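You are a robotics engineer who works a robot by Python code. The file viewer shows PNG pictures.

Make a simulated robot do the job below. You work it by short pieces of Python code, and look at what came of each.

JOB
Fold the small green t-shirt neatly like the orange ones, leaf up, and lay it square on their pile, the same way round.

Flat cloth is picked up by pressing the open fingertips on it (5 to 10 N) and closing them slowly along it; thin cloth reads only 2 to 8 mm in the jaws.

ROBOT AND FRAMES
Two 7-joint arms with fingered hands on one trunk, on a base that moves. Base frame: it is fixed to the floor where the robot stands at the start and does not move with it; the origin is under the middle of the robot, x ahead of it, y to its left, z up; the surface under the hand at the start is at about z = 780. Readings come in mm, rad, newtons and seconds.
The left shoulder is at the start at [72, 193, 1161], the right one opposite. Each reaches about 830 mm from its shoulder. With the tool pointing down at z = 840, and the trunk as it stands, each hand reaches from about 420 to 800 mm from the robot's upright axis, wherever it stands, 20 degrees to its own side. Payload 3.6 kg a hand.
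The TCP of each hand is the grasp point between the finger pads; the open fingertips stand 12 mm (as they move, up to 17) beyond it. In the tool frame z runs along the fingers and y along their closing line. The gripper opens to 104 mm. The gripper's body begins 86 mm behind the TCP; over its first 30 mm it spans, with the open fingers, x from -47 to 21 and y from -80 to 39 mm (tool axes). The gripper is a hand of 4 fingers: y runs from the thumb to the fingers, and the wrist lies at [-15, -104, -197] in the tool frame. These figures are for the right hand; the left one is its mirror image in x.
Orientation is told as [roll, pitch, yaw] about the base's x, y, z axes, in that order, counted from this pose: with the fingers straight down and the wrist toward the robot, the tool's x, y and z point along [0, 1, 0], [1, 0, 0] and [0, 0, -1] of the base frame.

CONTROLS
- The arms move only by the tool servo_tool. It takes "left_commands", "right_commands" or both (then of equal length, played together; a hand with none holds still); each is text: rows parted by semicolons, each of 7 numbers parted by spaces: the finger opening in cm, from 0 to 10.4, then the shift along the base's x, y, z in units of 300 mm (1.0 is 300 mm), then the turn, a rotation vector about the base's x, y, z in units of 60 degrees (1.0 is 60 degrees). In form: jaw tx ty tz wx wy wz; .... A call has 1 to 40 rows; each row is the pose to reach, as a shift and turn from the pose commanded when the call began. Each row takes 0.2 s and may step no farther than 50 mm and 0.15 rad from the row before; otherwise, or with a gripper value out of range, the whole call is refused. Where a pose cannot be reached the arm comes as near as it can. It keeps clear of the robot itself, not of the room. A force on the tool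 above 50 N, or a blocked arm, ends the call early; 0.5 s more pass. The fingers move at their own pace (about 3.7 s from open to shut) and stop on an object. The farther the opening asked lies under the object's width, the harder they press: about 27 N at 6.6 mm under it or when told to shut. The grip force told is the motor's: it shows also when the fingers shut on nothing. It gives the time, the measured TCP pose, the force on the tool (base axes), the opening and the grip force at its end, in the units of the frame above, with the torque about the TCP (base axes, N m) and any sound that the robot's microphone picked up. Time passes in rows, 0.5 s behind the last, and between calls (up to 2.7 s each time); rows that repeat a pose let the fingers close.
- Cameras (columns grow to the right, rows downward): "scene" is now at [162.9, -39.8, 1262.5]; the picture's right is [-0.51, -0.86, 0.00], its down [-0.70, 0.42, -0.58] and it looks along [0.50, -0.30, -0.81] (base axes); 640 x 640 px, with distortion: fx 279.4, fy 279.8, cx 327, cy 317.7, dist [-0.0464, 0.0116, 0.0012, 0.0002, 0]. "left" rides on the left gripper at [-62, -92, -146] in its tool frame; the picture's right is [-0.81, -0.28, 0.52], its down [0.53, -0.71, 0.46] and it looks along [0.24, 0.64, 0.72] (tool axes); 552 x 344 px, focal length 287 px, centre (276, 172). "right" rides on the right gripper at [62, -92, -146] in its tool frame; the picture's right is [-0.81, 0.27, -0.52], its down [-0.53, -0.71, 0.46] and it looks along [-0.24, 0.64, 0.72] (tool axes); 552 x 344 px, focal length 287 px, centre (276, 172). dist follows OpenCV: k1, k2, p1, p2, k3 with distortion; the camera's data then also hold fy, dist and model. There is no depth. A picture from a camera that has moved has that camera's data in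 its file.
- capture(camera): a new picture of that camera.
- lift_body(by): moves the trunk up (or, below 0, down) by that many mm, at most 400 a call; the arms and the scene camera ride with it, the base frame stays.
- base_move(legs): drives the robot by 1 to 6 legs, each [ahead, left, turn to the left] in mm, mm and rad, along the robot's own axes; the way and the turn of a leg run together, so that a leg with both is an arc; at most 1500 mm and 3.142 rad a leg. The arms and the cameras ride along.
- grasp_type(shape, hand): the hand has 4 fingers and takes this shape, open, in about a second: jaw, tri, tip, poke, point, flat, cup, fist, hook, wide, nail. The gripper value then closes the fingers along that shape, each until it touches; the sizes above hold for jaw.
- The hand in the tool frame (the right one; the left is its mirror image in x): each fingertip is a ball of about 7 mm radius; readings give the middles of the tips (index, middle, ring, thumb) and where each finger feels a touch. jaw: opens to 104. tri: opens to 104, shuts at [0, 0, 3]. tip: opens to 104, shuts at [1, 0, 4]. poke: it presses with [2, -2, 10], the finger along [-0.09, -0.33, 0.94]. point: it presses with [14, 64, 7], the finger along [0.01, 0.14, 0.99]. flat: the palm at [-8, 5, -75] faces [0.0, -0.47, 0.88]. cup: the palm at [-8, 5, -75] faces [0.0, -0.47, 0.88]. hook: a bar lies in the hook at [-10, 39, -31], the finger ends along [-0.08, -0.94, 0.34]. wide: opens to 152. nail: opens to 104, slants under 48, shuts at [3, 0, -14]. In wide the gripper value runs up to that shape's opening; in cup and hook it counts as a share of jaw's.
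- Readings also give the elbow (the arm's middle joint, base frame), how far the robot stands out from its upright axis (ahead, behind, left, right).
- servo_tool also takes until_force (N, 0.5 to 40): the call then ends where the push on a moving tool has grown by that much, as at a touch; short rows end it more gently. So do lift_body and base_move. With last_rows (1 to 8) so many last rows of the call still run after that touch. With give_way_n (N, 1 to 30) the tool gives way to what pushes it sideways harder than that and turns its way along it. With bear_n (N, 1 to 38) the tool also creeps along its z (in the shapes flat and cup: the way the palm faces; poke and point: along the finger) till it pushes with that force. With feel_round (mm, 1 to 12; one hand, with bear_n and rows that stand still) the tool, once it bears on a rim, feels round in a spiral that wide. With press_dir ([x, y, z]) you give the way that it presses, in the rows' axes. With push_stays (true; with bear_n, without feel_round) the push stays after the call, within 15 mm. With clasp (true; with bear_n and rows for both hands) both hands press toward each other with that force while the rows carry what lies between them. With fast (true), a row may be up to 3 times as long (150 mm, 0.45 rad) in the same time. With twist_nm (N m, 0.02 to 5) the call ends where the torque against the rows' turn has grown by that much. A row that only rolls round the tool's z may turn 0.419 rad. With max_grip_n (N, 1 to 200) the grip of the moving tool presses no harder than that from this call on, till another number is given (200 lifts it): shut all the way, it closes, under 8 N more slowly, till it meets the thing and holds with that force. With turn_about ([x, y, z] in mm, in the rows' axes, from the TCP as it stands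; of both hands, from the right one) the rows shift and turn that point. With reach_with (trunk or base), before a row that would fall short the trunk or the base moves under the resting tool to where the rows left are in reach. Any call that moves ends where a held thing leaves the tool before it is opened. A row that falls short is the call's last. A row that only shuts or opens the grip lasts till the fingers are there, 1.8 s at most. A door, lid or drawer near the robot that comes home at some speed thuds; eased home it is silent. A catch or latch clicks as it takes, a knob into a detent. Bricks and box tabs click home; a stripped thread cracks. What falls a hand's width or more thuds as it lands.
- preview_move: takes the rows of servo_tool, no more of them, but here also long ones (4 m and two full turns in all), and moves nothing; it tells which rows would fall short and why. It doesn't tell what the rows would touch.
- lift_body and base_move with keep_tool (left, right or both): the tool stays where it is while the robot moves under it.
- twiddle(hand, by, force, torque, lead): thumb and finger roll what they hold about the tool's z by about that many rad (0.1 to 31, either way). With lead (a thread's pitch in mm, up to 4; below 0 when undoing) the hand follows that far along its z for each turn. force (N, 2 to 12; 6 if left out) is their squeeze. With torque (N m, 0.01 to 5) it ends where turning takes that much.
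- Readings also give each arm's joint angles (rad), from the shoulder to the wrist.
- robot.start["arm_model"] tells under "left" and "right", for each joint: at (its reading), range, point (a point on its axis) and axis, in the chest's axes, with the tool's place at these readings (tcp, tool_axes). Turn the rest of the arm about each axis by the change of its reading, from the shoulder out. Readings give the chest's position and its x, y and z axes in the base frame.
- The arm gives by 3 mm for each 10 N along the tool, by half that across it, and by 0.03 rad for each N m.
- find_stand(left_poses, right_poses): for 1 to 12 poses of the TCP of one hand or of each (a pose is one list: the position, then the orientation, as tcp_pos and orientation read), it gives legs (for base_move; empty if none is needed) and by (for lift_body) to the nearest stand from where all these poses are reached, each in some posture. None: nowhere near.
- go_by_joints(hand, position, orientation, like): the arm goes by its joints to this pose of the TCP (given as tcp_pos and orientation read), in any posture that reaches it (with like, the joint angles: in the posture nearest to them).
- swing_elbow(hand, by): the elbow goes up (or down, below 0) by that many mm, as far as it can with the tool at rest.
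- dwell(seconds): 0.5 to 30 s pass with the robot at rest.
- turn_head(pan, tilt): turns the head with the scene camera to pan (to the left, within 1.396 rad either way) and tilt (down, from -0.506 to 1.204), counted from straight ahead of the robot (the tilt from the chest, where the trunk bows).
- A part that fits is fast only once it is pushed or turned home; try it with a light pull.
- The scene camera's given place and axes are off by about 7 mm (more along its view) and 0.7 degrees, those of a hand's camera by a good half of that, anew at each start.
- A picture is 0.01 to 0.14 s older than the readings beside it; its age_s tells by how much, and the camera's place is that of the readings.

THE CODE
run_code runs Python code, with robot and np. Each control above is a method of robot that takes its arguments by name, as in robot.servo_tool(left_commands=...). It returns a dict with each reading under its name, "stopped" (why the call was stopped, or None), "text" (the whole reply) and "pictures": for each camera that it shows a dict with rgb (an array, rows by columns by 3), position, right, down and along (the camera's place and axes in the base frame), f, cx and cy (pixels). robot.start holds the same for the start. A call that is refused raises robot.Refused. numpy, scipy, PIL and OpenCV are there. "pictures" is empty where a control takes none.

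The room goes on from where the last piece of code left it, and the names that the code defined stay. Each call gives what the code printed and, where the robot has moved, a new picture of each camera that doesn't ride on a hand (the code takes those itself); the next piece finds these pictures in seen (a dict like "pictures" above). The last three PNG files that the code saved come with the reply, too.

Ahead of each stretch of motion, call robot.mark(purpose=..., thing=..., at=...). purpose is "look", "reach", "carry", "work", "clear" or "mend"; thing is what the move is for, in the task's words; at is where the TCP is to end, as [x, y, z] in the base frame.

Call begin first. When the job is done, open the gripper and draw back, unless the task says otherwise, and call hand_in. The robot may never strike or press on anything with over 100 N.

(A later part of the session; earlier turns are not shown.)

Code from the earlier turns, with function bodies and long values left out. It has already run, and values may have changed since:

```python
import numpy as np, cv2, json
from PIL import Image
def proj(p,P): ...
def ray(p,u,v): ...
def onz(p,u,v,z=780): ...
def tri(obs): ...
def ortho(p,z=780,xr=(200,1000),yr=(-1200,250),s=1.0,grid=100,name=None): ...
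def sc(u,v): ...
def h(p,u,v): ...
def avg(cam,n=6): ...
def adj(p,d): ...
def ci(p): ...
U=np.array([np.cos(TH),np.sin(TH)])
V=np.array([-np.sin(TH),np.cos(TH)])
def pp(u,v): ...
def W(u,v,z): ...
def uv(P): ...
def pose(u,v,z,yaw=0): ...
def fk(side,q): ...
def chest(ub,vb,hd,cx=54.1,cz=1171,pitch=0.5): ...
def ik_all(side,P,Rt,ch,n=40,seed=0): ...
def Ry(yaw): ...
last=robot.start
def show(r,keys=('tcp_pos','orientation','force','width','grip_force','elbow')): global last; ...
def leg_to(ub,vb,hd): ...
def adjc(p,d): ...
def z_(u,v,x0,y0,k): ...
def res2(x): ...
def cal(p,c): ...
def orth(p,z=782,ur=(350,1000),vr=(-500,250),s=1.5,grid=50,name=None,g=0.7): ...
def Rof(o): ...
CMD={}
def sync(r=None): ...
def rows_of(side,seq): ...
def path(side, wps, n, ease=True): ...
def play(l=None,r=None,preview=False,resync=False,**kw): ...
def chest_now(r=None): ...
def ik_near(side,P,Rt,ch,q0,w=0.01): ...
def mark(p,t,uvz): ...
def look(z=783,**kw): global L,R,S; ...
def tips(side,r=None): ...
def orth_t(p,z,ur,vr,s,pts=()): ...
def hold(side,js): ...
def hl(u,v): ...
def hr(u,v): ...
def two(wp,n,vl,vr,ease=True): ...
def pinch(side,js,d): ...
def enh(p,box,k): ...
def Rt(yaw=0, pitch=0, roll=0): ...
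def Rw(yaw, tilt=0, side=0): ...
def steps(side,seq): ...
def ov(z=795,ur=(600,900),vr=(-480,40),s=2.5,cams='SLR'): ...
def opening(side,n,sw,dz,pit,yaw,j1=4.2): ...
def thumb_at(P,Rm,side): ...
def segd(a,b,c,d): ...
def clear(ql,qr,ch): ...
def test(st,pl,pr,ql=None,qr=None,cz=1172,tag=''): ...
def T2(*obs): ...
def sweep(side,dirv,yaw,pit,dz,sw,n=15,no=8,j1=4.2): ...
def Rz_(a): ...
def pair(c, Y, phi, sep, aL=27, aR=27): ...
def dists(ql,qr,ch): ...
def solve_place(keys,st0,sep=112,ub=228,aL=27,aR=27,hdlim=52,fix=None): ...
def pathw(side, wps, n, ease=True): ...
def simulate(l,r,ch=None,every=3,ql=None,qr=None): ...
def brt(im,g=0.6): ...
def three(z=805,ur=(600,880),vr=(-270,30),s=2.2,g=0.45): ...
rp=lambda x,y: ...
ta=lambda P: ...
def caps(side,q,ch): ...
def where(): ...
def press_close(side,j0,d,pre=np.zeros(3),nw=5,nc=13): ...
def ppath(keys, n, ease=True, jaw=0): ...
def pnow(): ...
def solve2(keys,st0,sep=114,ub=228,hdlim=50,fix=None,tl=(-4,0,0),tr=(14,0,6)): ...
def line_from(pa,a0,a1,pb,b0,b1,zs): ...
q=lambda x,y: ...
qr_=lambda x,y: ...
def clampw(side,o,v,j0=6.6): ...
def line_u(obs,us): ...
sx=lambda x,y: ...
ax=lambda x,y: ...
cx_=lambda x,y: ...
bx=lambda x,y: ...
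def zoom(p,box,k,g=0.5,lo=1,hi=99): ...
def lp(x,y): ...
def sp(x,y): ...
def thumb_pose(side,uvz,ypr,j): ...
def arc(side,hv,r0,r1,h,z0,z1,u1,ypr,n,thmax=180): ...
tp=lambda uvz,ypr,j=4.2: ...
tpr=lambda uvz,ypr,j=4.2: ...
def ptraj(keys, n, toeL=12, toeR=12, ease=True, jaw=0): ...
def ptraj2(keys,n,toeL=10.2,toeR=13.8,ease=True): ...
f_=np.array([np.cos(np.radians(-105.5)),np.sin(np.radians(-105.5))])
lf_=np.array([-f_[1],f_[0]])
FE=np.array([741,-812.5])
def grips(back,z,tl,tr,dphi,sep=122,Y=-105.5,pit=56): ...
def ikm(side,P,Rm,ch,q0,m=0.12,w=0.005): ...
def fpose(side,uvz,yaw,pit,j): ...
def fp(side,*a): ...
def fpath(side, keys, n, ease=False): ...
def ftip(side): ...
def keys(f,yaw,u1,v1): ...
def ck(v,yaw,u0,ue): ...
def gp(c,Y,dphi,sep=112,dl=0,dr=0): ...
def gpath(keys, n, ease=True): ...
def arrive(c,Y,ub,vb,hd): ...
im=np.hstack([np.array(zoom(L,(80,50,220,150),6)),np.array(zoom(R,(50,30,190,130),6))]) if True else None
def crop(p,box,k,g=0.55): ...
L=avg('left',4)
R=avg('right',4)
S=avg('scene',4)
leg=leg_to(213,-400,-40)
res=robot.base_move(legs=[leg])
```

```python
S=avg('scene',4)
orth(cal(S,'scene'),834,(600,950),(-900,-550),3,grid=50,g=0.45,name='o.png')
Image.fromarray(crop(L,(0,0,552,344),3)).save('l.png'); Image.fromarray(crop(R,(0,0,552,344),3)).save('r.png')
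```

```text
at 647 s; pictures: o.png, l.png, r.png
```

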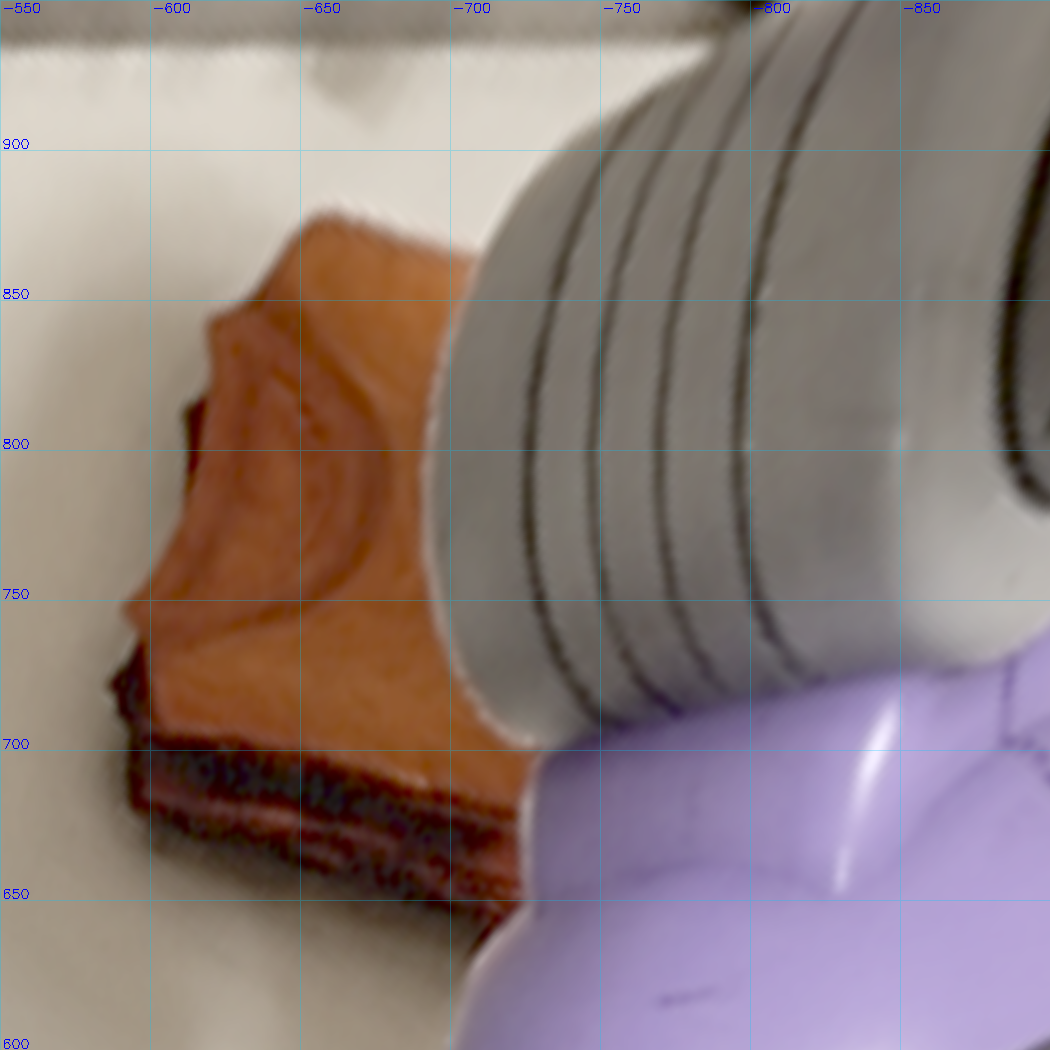

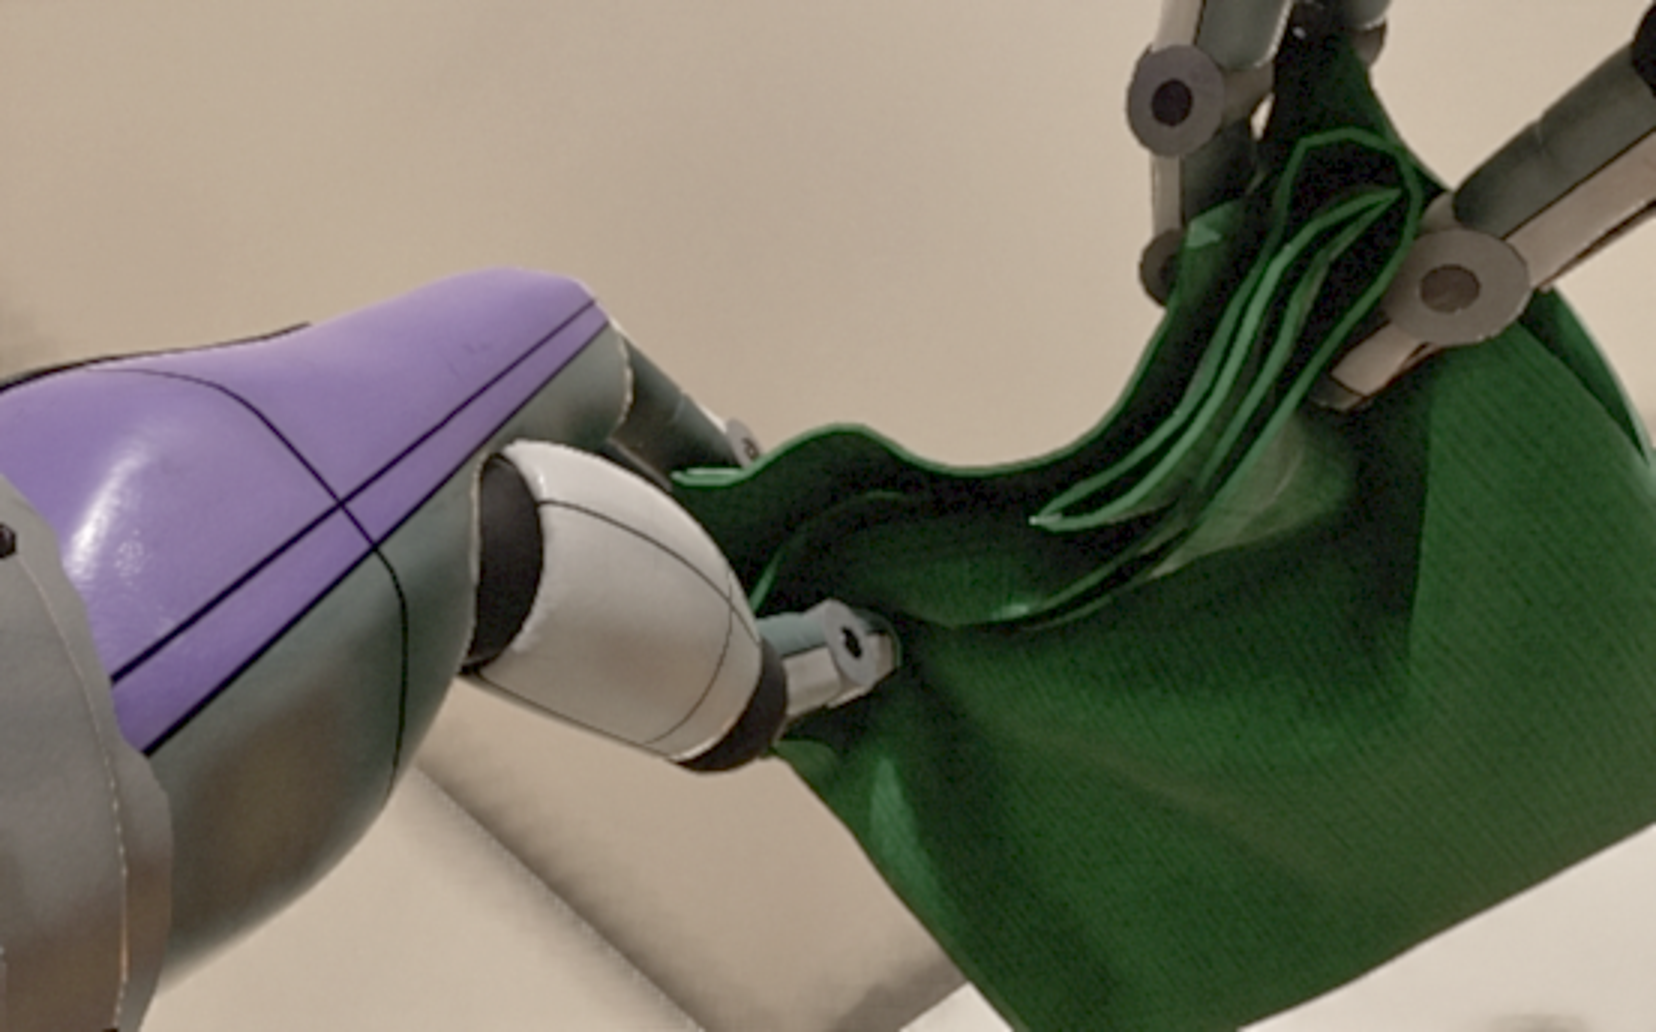

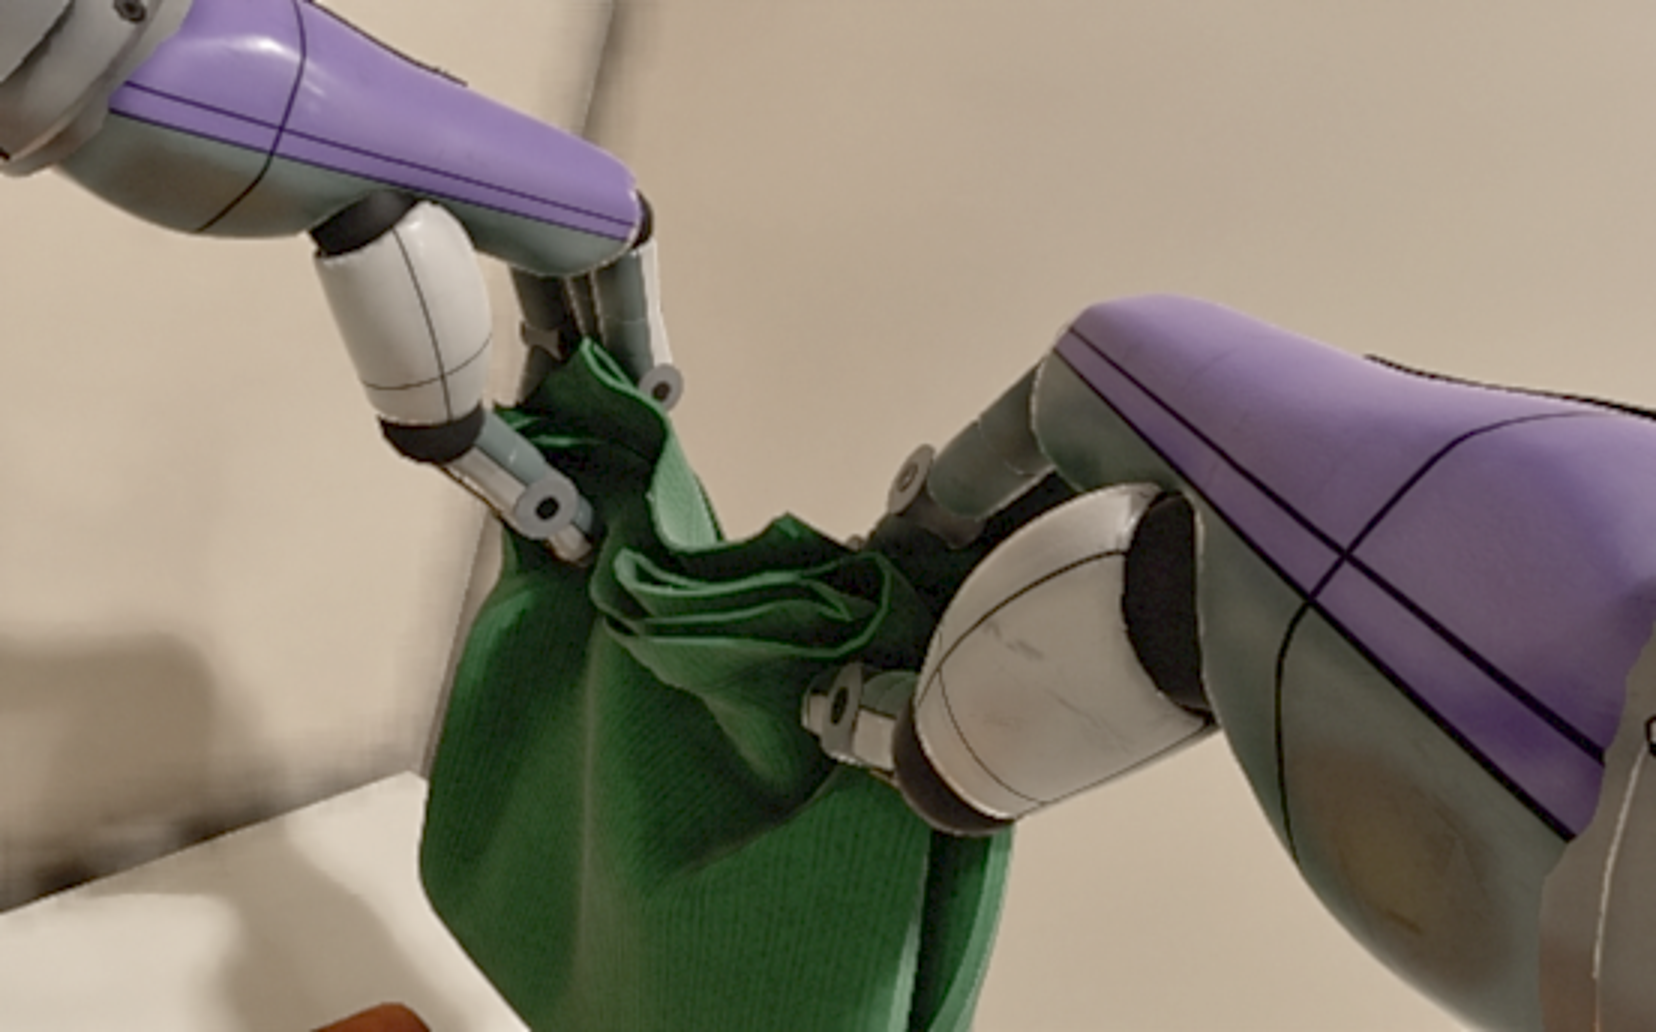

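```python
Lc,Rc=cal(L,'left'),cal(R,'right')
def pl(p,a,b):
    o,d1=ray(p,*a);_,d2=ray(p,*b); n=np.cross(d1,d2); return o,n/np.linalg.norm(n)
def hit(p,a,o,n):
    q,d=ray(p,*a); return q+d*((o-q)@n)/(d@n)
def pc(P):  # pile coords: ahead of pile fold edge, left of centre, z
    q=uv(P); d=q[:2]-FE; return np.array([d@f_,d@lf_,q[2]]).round(1)
o1,n1=pl(Lc,(1240/3,1030/3),(1656/3,826/3)); o2,n2=pl(Rc,(432/3,905/3),(530/3,1030/3))
for a in [(422/3,880/3),(432/3,905/3),(530/3,1030/3)]: print('R',pc(hit(Rc,a,o1,n1)))
for a in [(1240/3,1030/3),(1656/3,826/3)]: print('L',pc(hit(Lc,a,o2,n2)))
print('hands',pc(CMD['left'][0]),pc(CMD['right'][0]))
print('orange far fold corner',pc(onz(Rc,410/3,1008/3,830)))
Sc=cal(S,'scene')
for q in [(705,-602),(879,-657),(745,-591),(843,-619),(864,-708),(679,-720)]: print(q,pc(W(*q,834)))
print(f_,lf_)
```

```text
R [-68.4 -26.6 980.8]
R [-42.8   6.4 943. ]
R [ 78.1  89.9 777.3]
L [-32.4  13.6 928.7]
L [-122.9  -48.9 1052.6]
hands [ -11.2   44.3 1034.8] [ -11.2  -67.6 1035. ]
orange far fold corner [  7.8  79.  830. ]
(705, -602) [-193.2  -90.9  834. ]
(879, -657) [-186.7   91.4  834. ]
(745, -591) [-214.5  -55.3  834. ]
(843, -619) [-213.7   46.6  834. ]
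(864, -708) [-133.6   90.6  834. ]
(679, -720) [-72.6 -84.5 834. ]
[-0.267 -0.964] [ 0.964 -0.267]
at 647 s; pictures: none, as the robot has not moved
```

```python
for z in (890,880,870,860):
    print(z,[pc(onz(Lc,*a,z))[:2] for a in [(1240/3,1030/3),(1656/3,826/3)]],[pc(onz(Rc,*a,z))[:2] for a in [(422/3,880/3),(432/3,905/3),(530/3,1030/3)]])
Image.fromarray(crop(S,(310,220,380,300),10)).save('z.png')
print(pc(Lc['position']),pc(Rc['position']),pc(Sc['position']))
```

```text
890 [array([-3.1, 26.2]), array([ 11.9, -75.4])] [array([-2.9, 75.7]), array([-5.2, 62.8]), array([-3.1,  2.3])]
880 [array([ 4.4, 29.4]), array([ 20.1, -77.1])] [array([ 4.3, 87. ]), array([ 1.9, 73.5]), array([ 4.1, 10.1])]
870 [array([12. , 32.7]), array([ 28.4, -78.7])] [array([11.5, 98.3]), array([ 9. , 84.1]), array([11.3, 17.9])]
860 [array([19.6, 35.9]), array([ 36.7, -80.3])] [array([ 18.7, 109.5]), array([16.1, 94.8]), array([18.5, 25.6])]
[-160.5  -41.5 1097.9] [-154.8 -161.4 1100.5] [-177.5 -455.7 1276.8]
at 647 s; pictures: z.png
```

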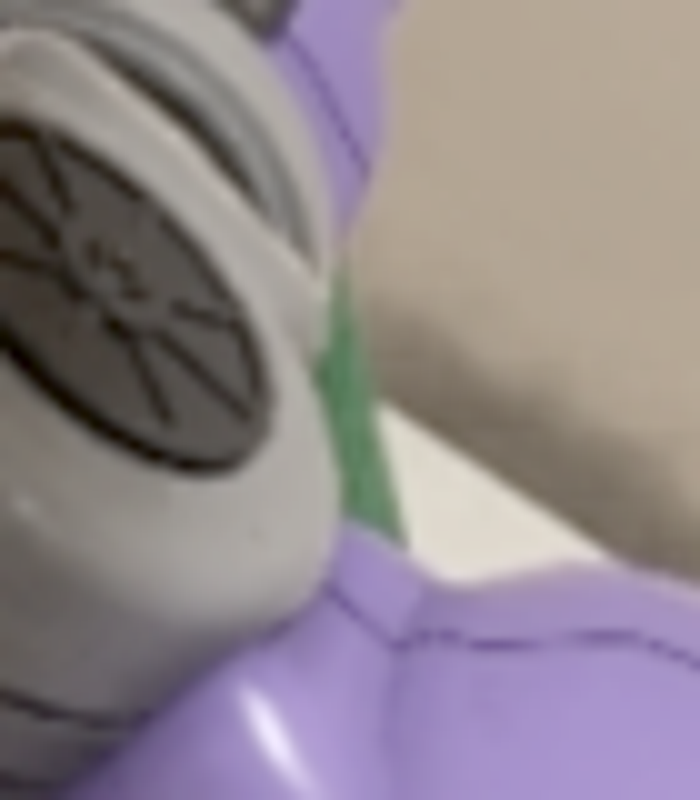

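```python
def PK(lon,lat,z): q=FE+f_*lon+lf_*lat; return (float(q[0]),float(q[1]),z)
p0=pnow()
keys=[(0,*p0[1],p0[2],-22,112,0),(0.22,*PK(-14,1,997),-105.5,-21,112,0),(0.5,*PK(-60,2,958),-105.5,-15,112,0),(0.77,*PK(-112,2,910),-105.5,-7,112,0),(1,*PK(-148,2,861),-105.5,0,112,0)]
l,r=gpath(keys,20)
print(steps('left',l),steps('right',r))
play(l,r,preview=True)
ql,qr=simulate(l,r,every=2)
```

```text
(np.float64(16.250409131470132), 0.032484718092939624) (np.float64(16.250409131470025), 0.03248471809293965)
every row is in reach
left fingertips at the last pose, as now bent (base frame): [[637.0, -874.0, 869.0], [655.0, -875.0, 865.0], [672.0, -878.0, 864.0], [637.0, -861.0, 858.0]]
right fingertips at the last pose, as now bent (base frame): [[561.0, -818.0, 869.0], [545.0, -826.0, 868.0], [525.0, -825.0, 864.0], [549.0, -809.0, 858.0]]
0 0.0 [ 2.4  0.4 -2.5  1.1  0.8  0.6  1.2] 0.0 [ 1.2  0.1 -0.9  1.9 -0.6 -1.6  1.2] arm-arm 62 fing/fing vl -249 vr -838 umax 881 zmin 886
2 0.0 [ 2.4  0.4 -2.5  1.   0.8  0.6  1.2] 0.0 [ 1.2  0.1 -0.9  1.9 -0.6 -1.5  1.2] arm-arm 62 fing/fing vl -249 vr -839 umax 886 zmin 882
4 0.0 [ 2.3  0.4 -2.4  1.   0.8  0.6  1.2] 0.0 [ 1.2  0.1 -0.9  1.8 -0.6 -1.5  1.3] arm-arm 62 fing/fing vl -249 vr -839 umax 891 zmin 879
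6 0.0 [ 2.3  0.4 -2.4  1.   0.8  0.7  1.1] 0.0 [ 1.2  0.  -0.9  1.8 -0.7 -1.5  1.3] arm-arm 62 fing/fing vl -249 vr -830 umax 898 zmin 875
8 0.0 [ 2.2  0.5 -2.4  1.   0.8  0.7  1. ] 0.0 [ 1.1  0.  -1.   1.7 -0.8 -1.5  1.3] arm-arm 62 fing/fing vl -249 vr -806 umax 905 zmin 871
10 0.0 [ 2.1  0.6 -2.3  1.   0.8  0.8  0.9] 0.0 [ 1.1 -0.  -1.1  1.6 -0.9 -1.5  1.4] arm-arm 62 fing/fing vl -249 vr -782 umax 912 zmin 867
12 0.0 [ 2.   0.6 -2.3  1.   0.9  0.9  0.8] 0.0 [ 1.1 -0.1 -1.2  1.5 -0.9 -1.5  1.4] arm-arm 62 fing/fing vl -249 vr -757 umax 920 zmin 865
14 0.0 [ 1.9  0.6 -2.2  0.9  0.9  1.   0.8] 0.0 [ 1.1 -0.1 -1.2  1.4 -1.  -1.5  1.5] arm-arm 62 fing/fing vl -249 vr -736 umax 926 zmin 864
16 0.0 [ 1.8  0.6 -2.2  0.8  0.9  1.1  0.8] 0.0 [ 1.1 -0.2 -1.3  1.3 -1.1 -1.5  1.5] arm-arm 62 fing/fing vl -249 vr -720 umax 931 zmin 860
18 0.0 [ 1.8  0.6 -2.2  0.7  0.9  1.2  0.8] 0.0 [ 1.1 -0.2 -1.3  1.2 -1.1 -1.5  1.6] arm-arm 62 fing/fing vl -249 vr -708 umax 934 zmin 838
19 0.0 [ 1.7  0.6 -2.2  0.6  0.9  1.2  0.8] 0.0 [ 1.1 -0.2 -1.3  1.1 -1.1 -1.5  1.6] arm-arm 62 fing/fing vl -249 vr -704 umax 935 zmin 830
at 647 s; pictures: scene
```

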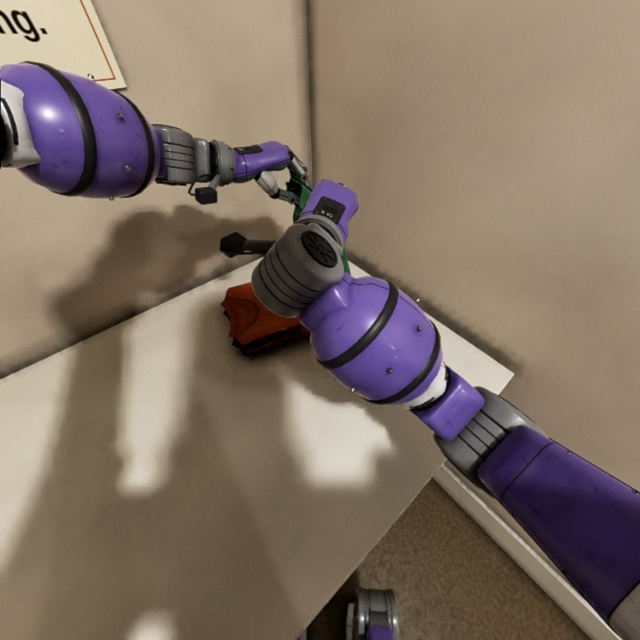

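```python
mark('carry','folded green t-shirt',PK(-148,2,861))
play(l,r); print(last['left_fingertips'],last['right_fingertips']); look()
orth(cal(S,'scene'),850,(600,950),(-900,-550),3,grid=50,g=0.45,name='o.png')
```

```text
t 652.3 stopped None
left uvz [ 836.  -685.5  860.9] ori [-0.004, -0.977, -1.943] F [-1.6, 0.1, 0.3] w 2.3 g 27.3 elb [ 673. -340. 1042.] q [1.635, 0.592, -1.894, 0.586, 0.658, 1.173, 0.876]
right uvz [ 728.1 -654.7  860.4] ori [0.003, -0.977, -1.18] F [0.4, 0.0, 0.6] w 4.6 g 27.0 elb [ 357. -653.  948.] q [1.258, -0.208, -1.564, 1.143, -0.84, -1.649, 1.723]
robot x, y, heading [110.3, -433.6, -0.95]; stands out [700.0, 260.0, 460.0, 260.0]; chest position [139.0, -479.8, 1174.2]; 
[[-6.9, 13.2, 5.7], [11.1, 5.7, 1.6], [27.1, 3.0, -0.6], [-12.3, -1.5, 0.5]] [[6.6, 13.5, 4.5], [-10.0, 13.7, 6.9], [-28.4, 6.5, 0.7], [1.5, -2.1, 0.5]]
at 652 s; pictures: scene, h.png, s.png, o.png
```

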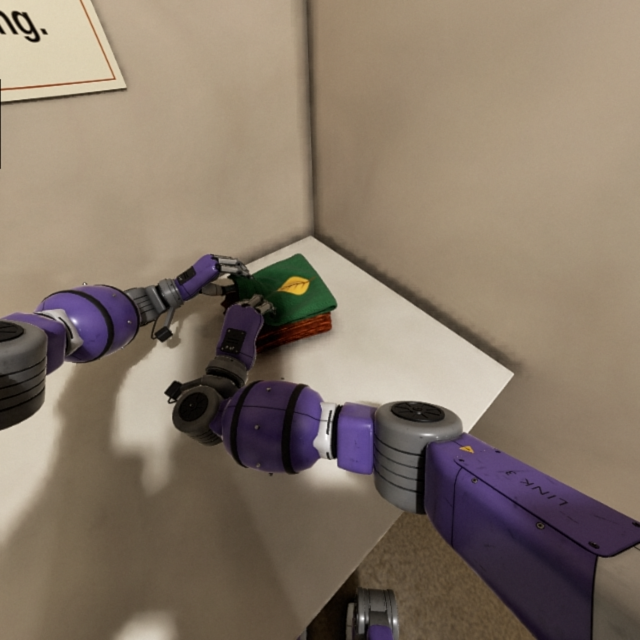

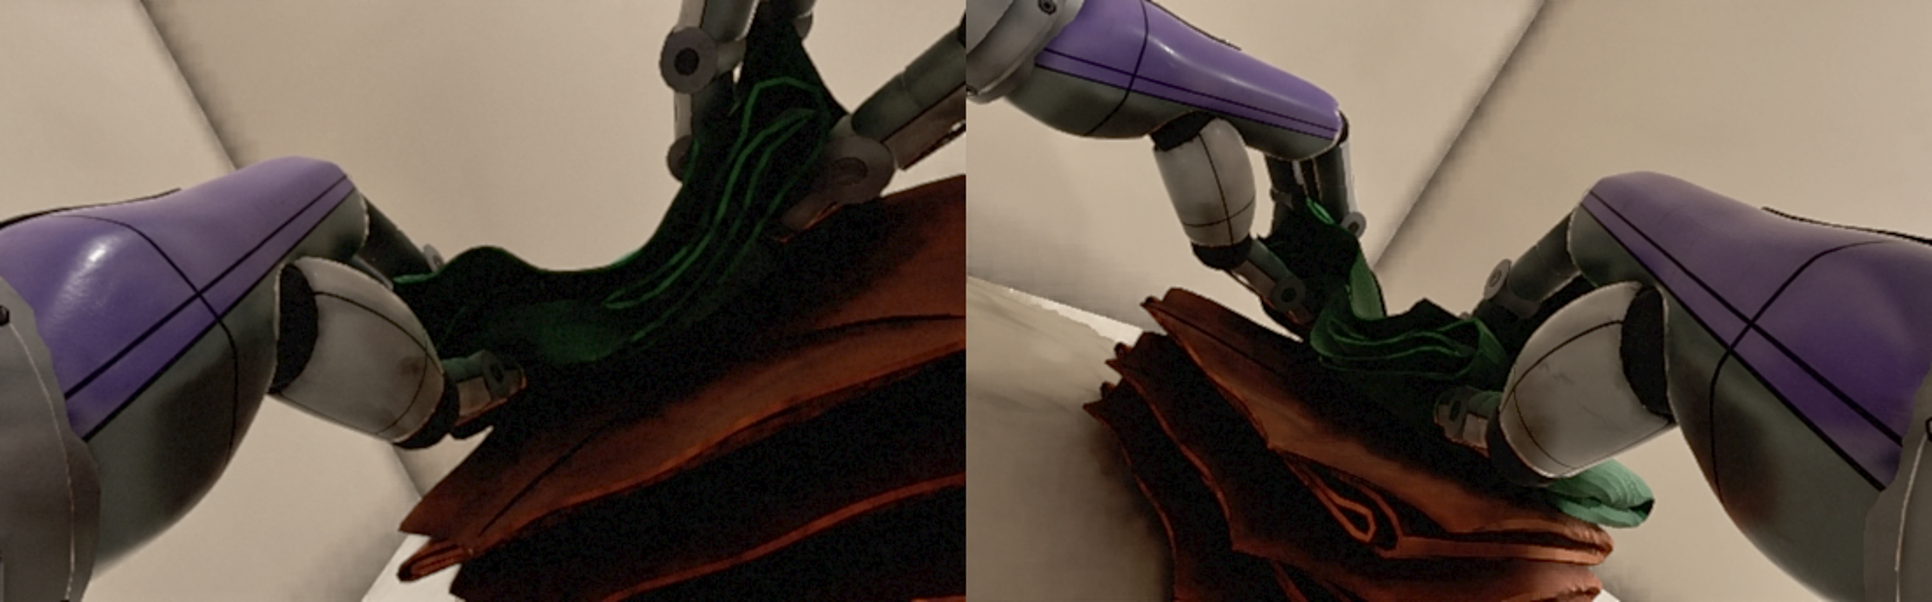

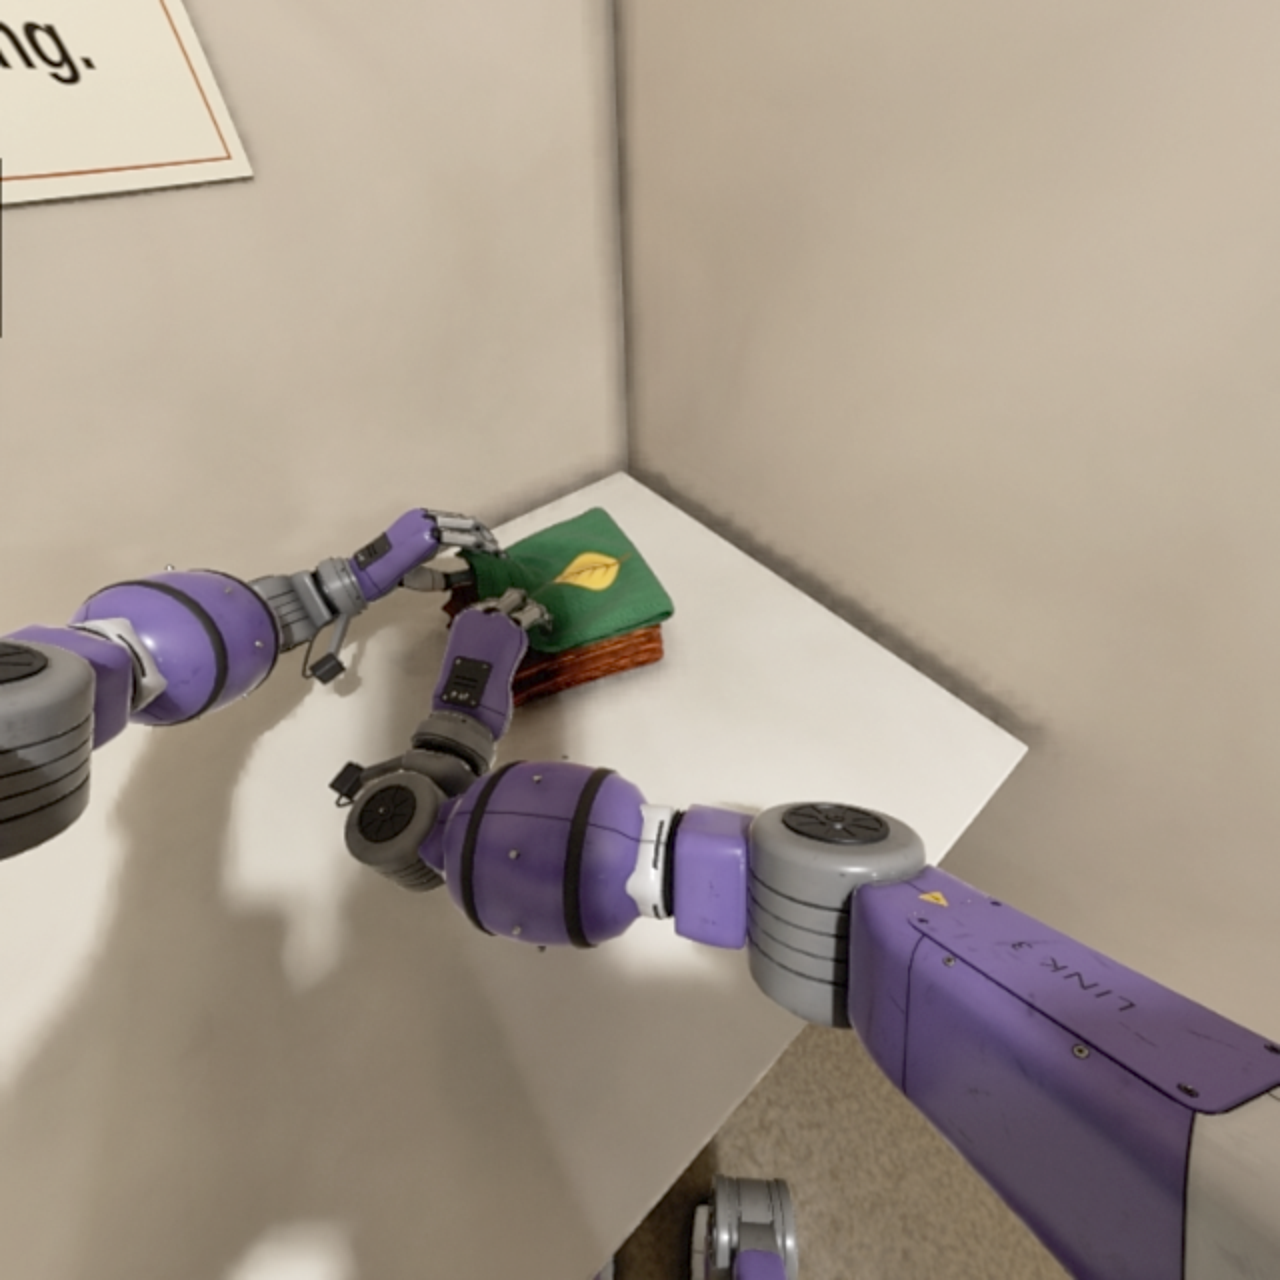

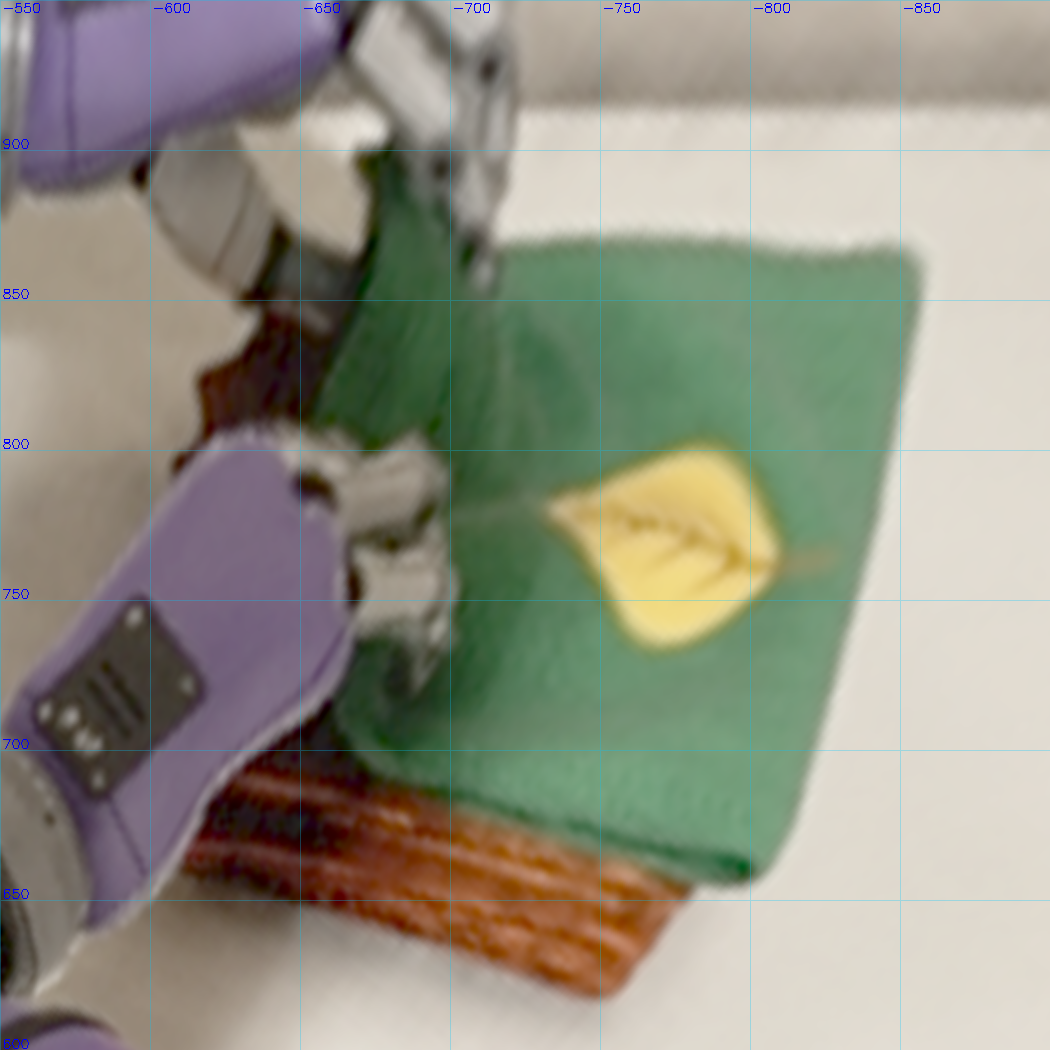

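```python
def porth(p,z,lon=(-270,60),lat=(-150,150),s=3,g=0.5,box=True):
    a=np.arange(lon[0],lon[1],1/s); b=np.arange(lat[1],lat[0],-1/s); A,B=np.meshgrid(a,b)
    q=FE+A[...,None]*f_+B[...,None]*lf_
    P=np.concatenate([q[...,:1]*U+q[...,1:]*V,np.full(A.shape+(1,),z)],-1)
    m=np.nan_to_num(proj(p,P),nan=-10).astype(np.float32)
    im=cv2.remap((255*(p['rgb']/255.)**g).astype(np.uint8),m[...,0],m[...,1],cv2.INTER_CUBIC)
    X=lambda x,y:(int((x-lon[0])*s),int((lat[1]-y)*s))
    if box:
        o=np.array([X(0,89),X(0,-89),X(-193,-91),X(-214,-55),X(-214,47),X(-187,91)],np.int32); cv2.polylines(im,[o],True,(0,0,255),1)
    for x in range(int(np.ceil(lon[0]/50))*50,lon[1],50): cv2.line(im,X(x,lat[1]),X(x,lat[1]-5),(0,0,255),1); cv2.putText(im,str(x),X(x+1,lat[1]-8),0,0.45,(0,0,255),1)
    for y in range(int(np.ceil(lat[0]/50))*50,lat[1],50): cv2.line(im,X(lon[0],y),X(lon[0]+5,y),(0,0,255),1); cv2.putText(im,str(y),X(lon[0]+6,y),0,0.45,(0,0,255),1)
    return im
S=avg('scene',4);R=avg('right',4);L=avg('left',4)
Sc,Rc,Lc=cal(S,'scene'),cal(R,'right'),cal(L,'left')
Image.fromarray(np.hstack([porth(Sc,836),porth(Sc,860)])).save('o.png')
Image.fromarray(np.hstack([crop(S,(250,240,350,350),9),crop(R,(300,234,400,344),9)])).save('z.png')
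```

```text
at 652 s; pictures: o.png, z.png
```

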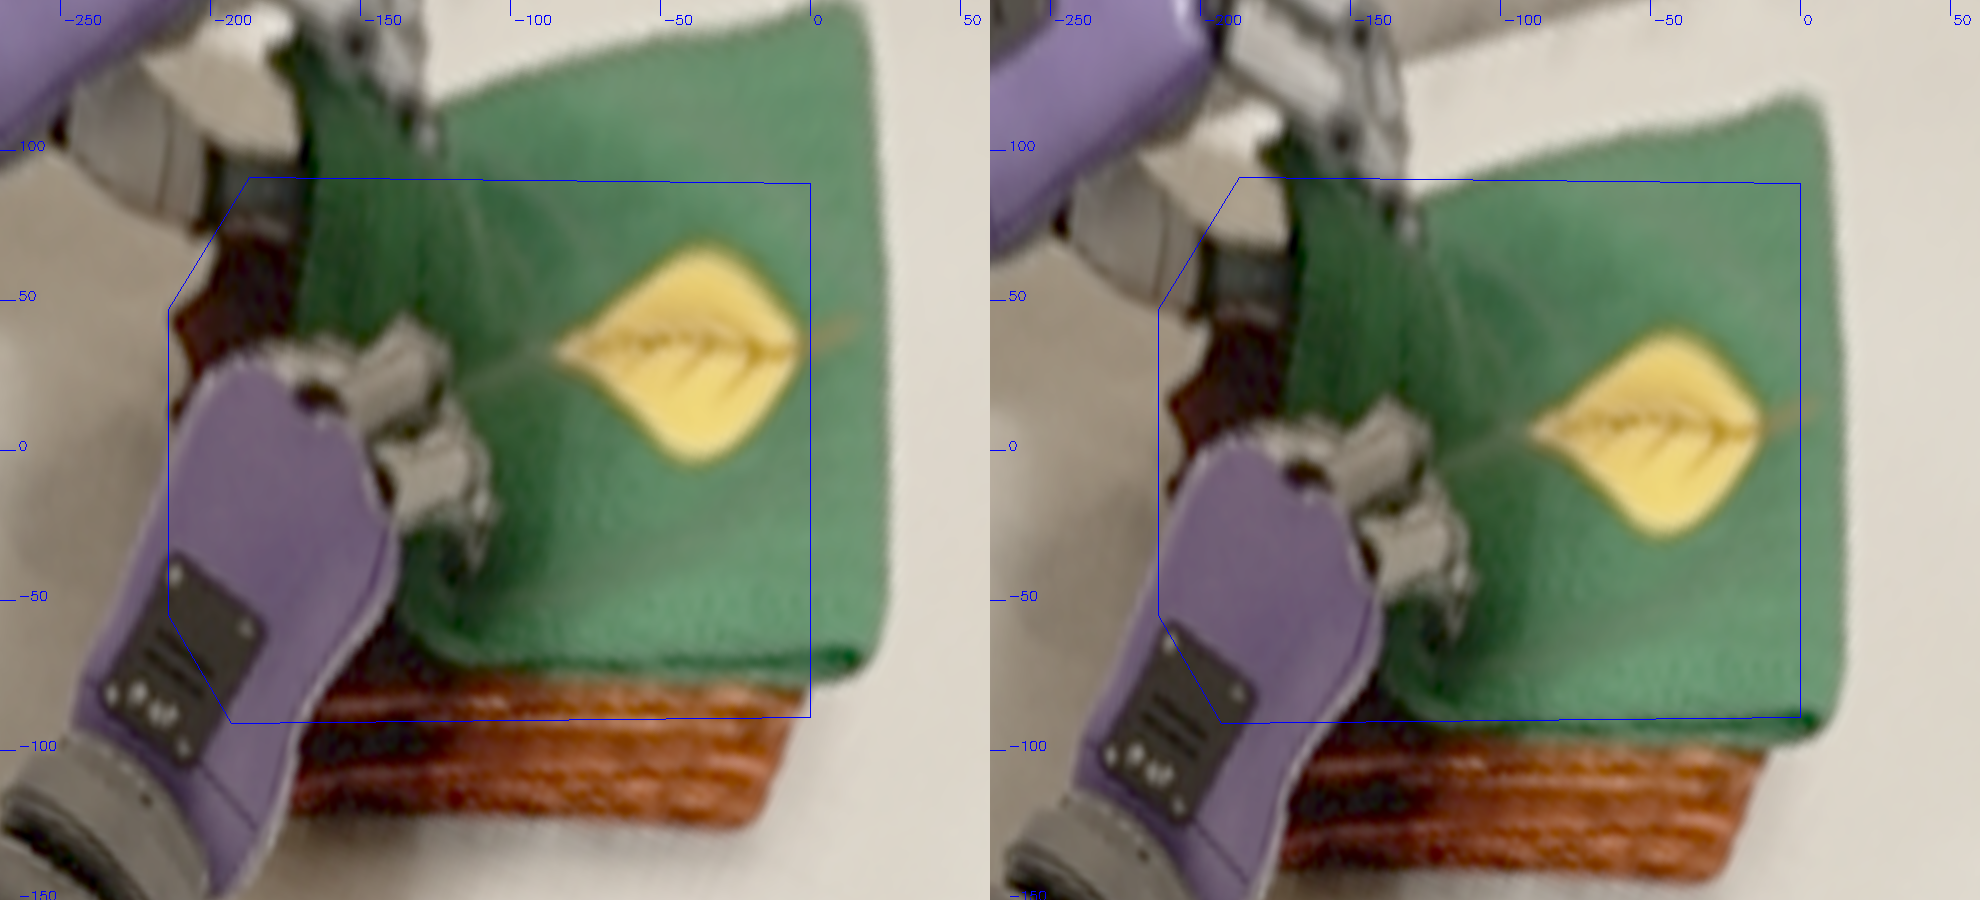

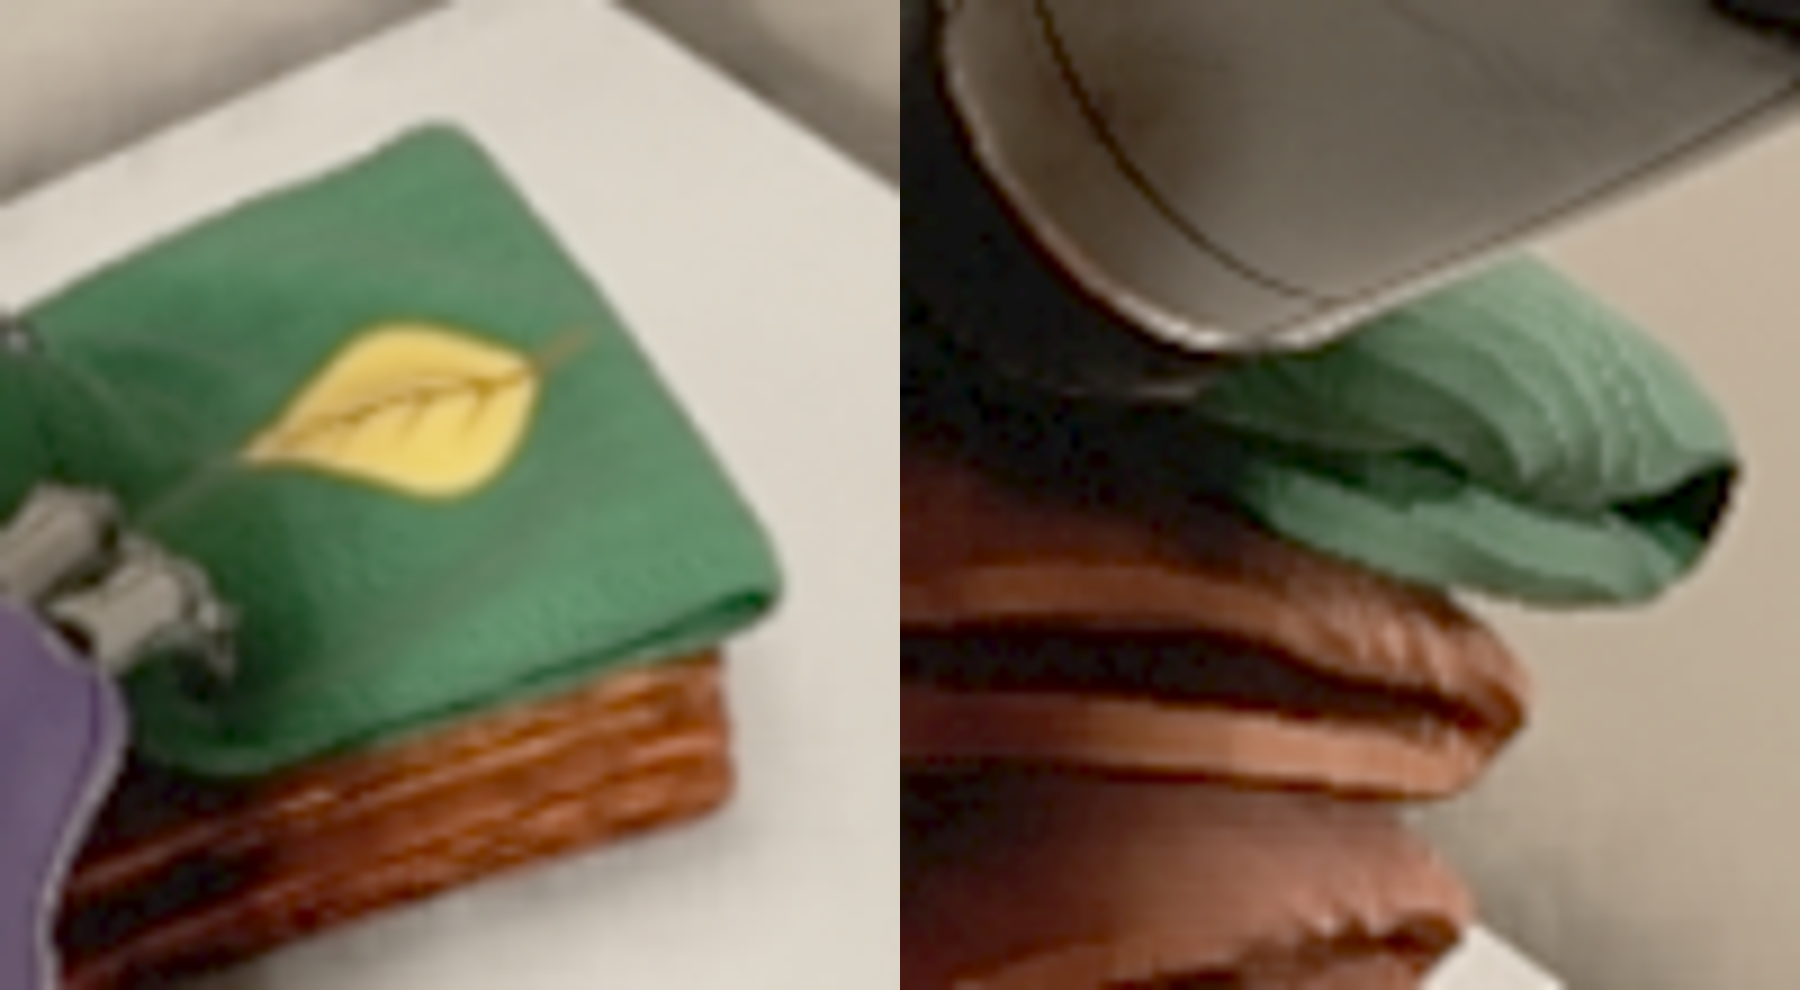

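```python
def T3(*obs):
    X,e=tri(list(obs)); return pc(X),np.round(e,1)
o=-0.5
print('green hole',T3((Sc,250+755/9+o,240+603/9+o),(Rc,300+800/9+o,234+500/9+o)))
print('green tip',T3((Sc,250+778/9+o,240+588/9+o),(Rc,300+838/9+o,234+468/9+o)))
print('orange top',T3((Sc,250+718/9+o,240+668/9+o),(Rc,300+622/9+o,234+700/9+o)))
print('orange 2',T3((Sc,250+722/9+o,240+725/9+o),(Rc,300+570/9+o,234+925/9+o)))
print(pc(CMD['left'][0]),pc(CMD['right'][0]))
Image.fromarray(crop(L,(0,0,552,344),3,0.4)).save('l.png'); Image.fromarray(crop(R,(0,0,552,344),3,0.4)).save('r.png')
```

```text
green hole (array([ -0.5, -98.3, 866.6]), array([1., 1.]))
green tip (array([  4.4, -99.6, 871.2]), array([0.6, 0.6]))
orange top (array([ -6.5, -92.4, 840.5]), array([2., 2.]))
orange 2 (array([ -6.3, -95.9, 820.7]), array([4.1, 4.1]))
[-148.   58.  861.] [-148.  -54.  861.]
at 652 s; pictures: l.png, r.png
```

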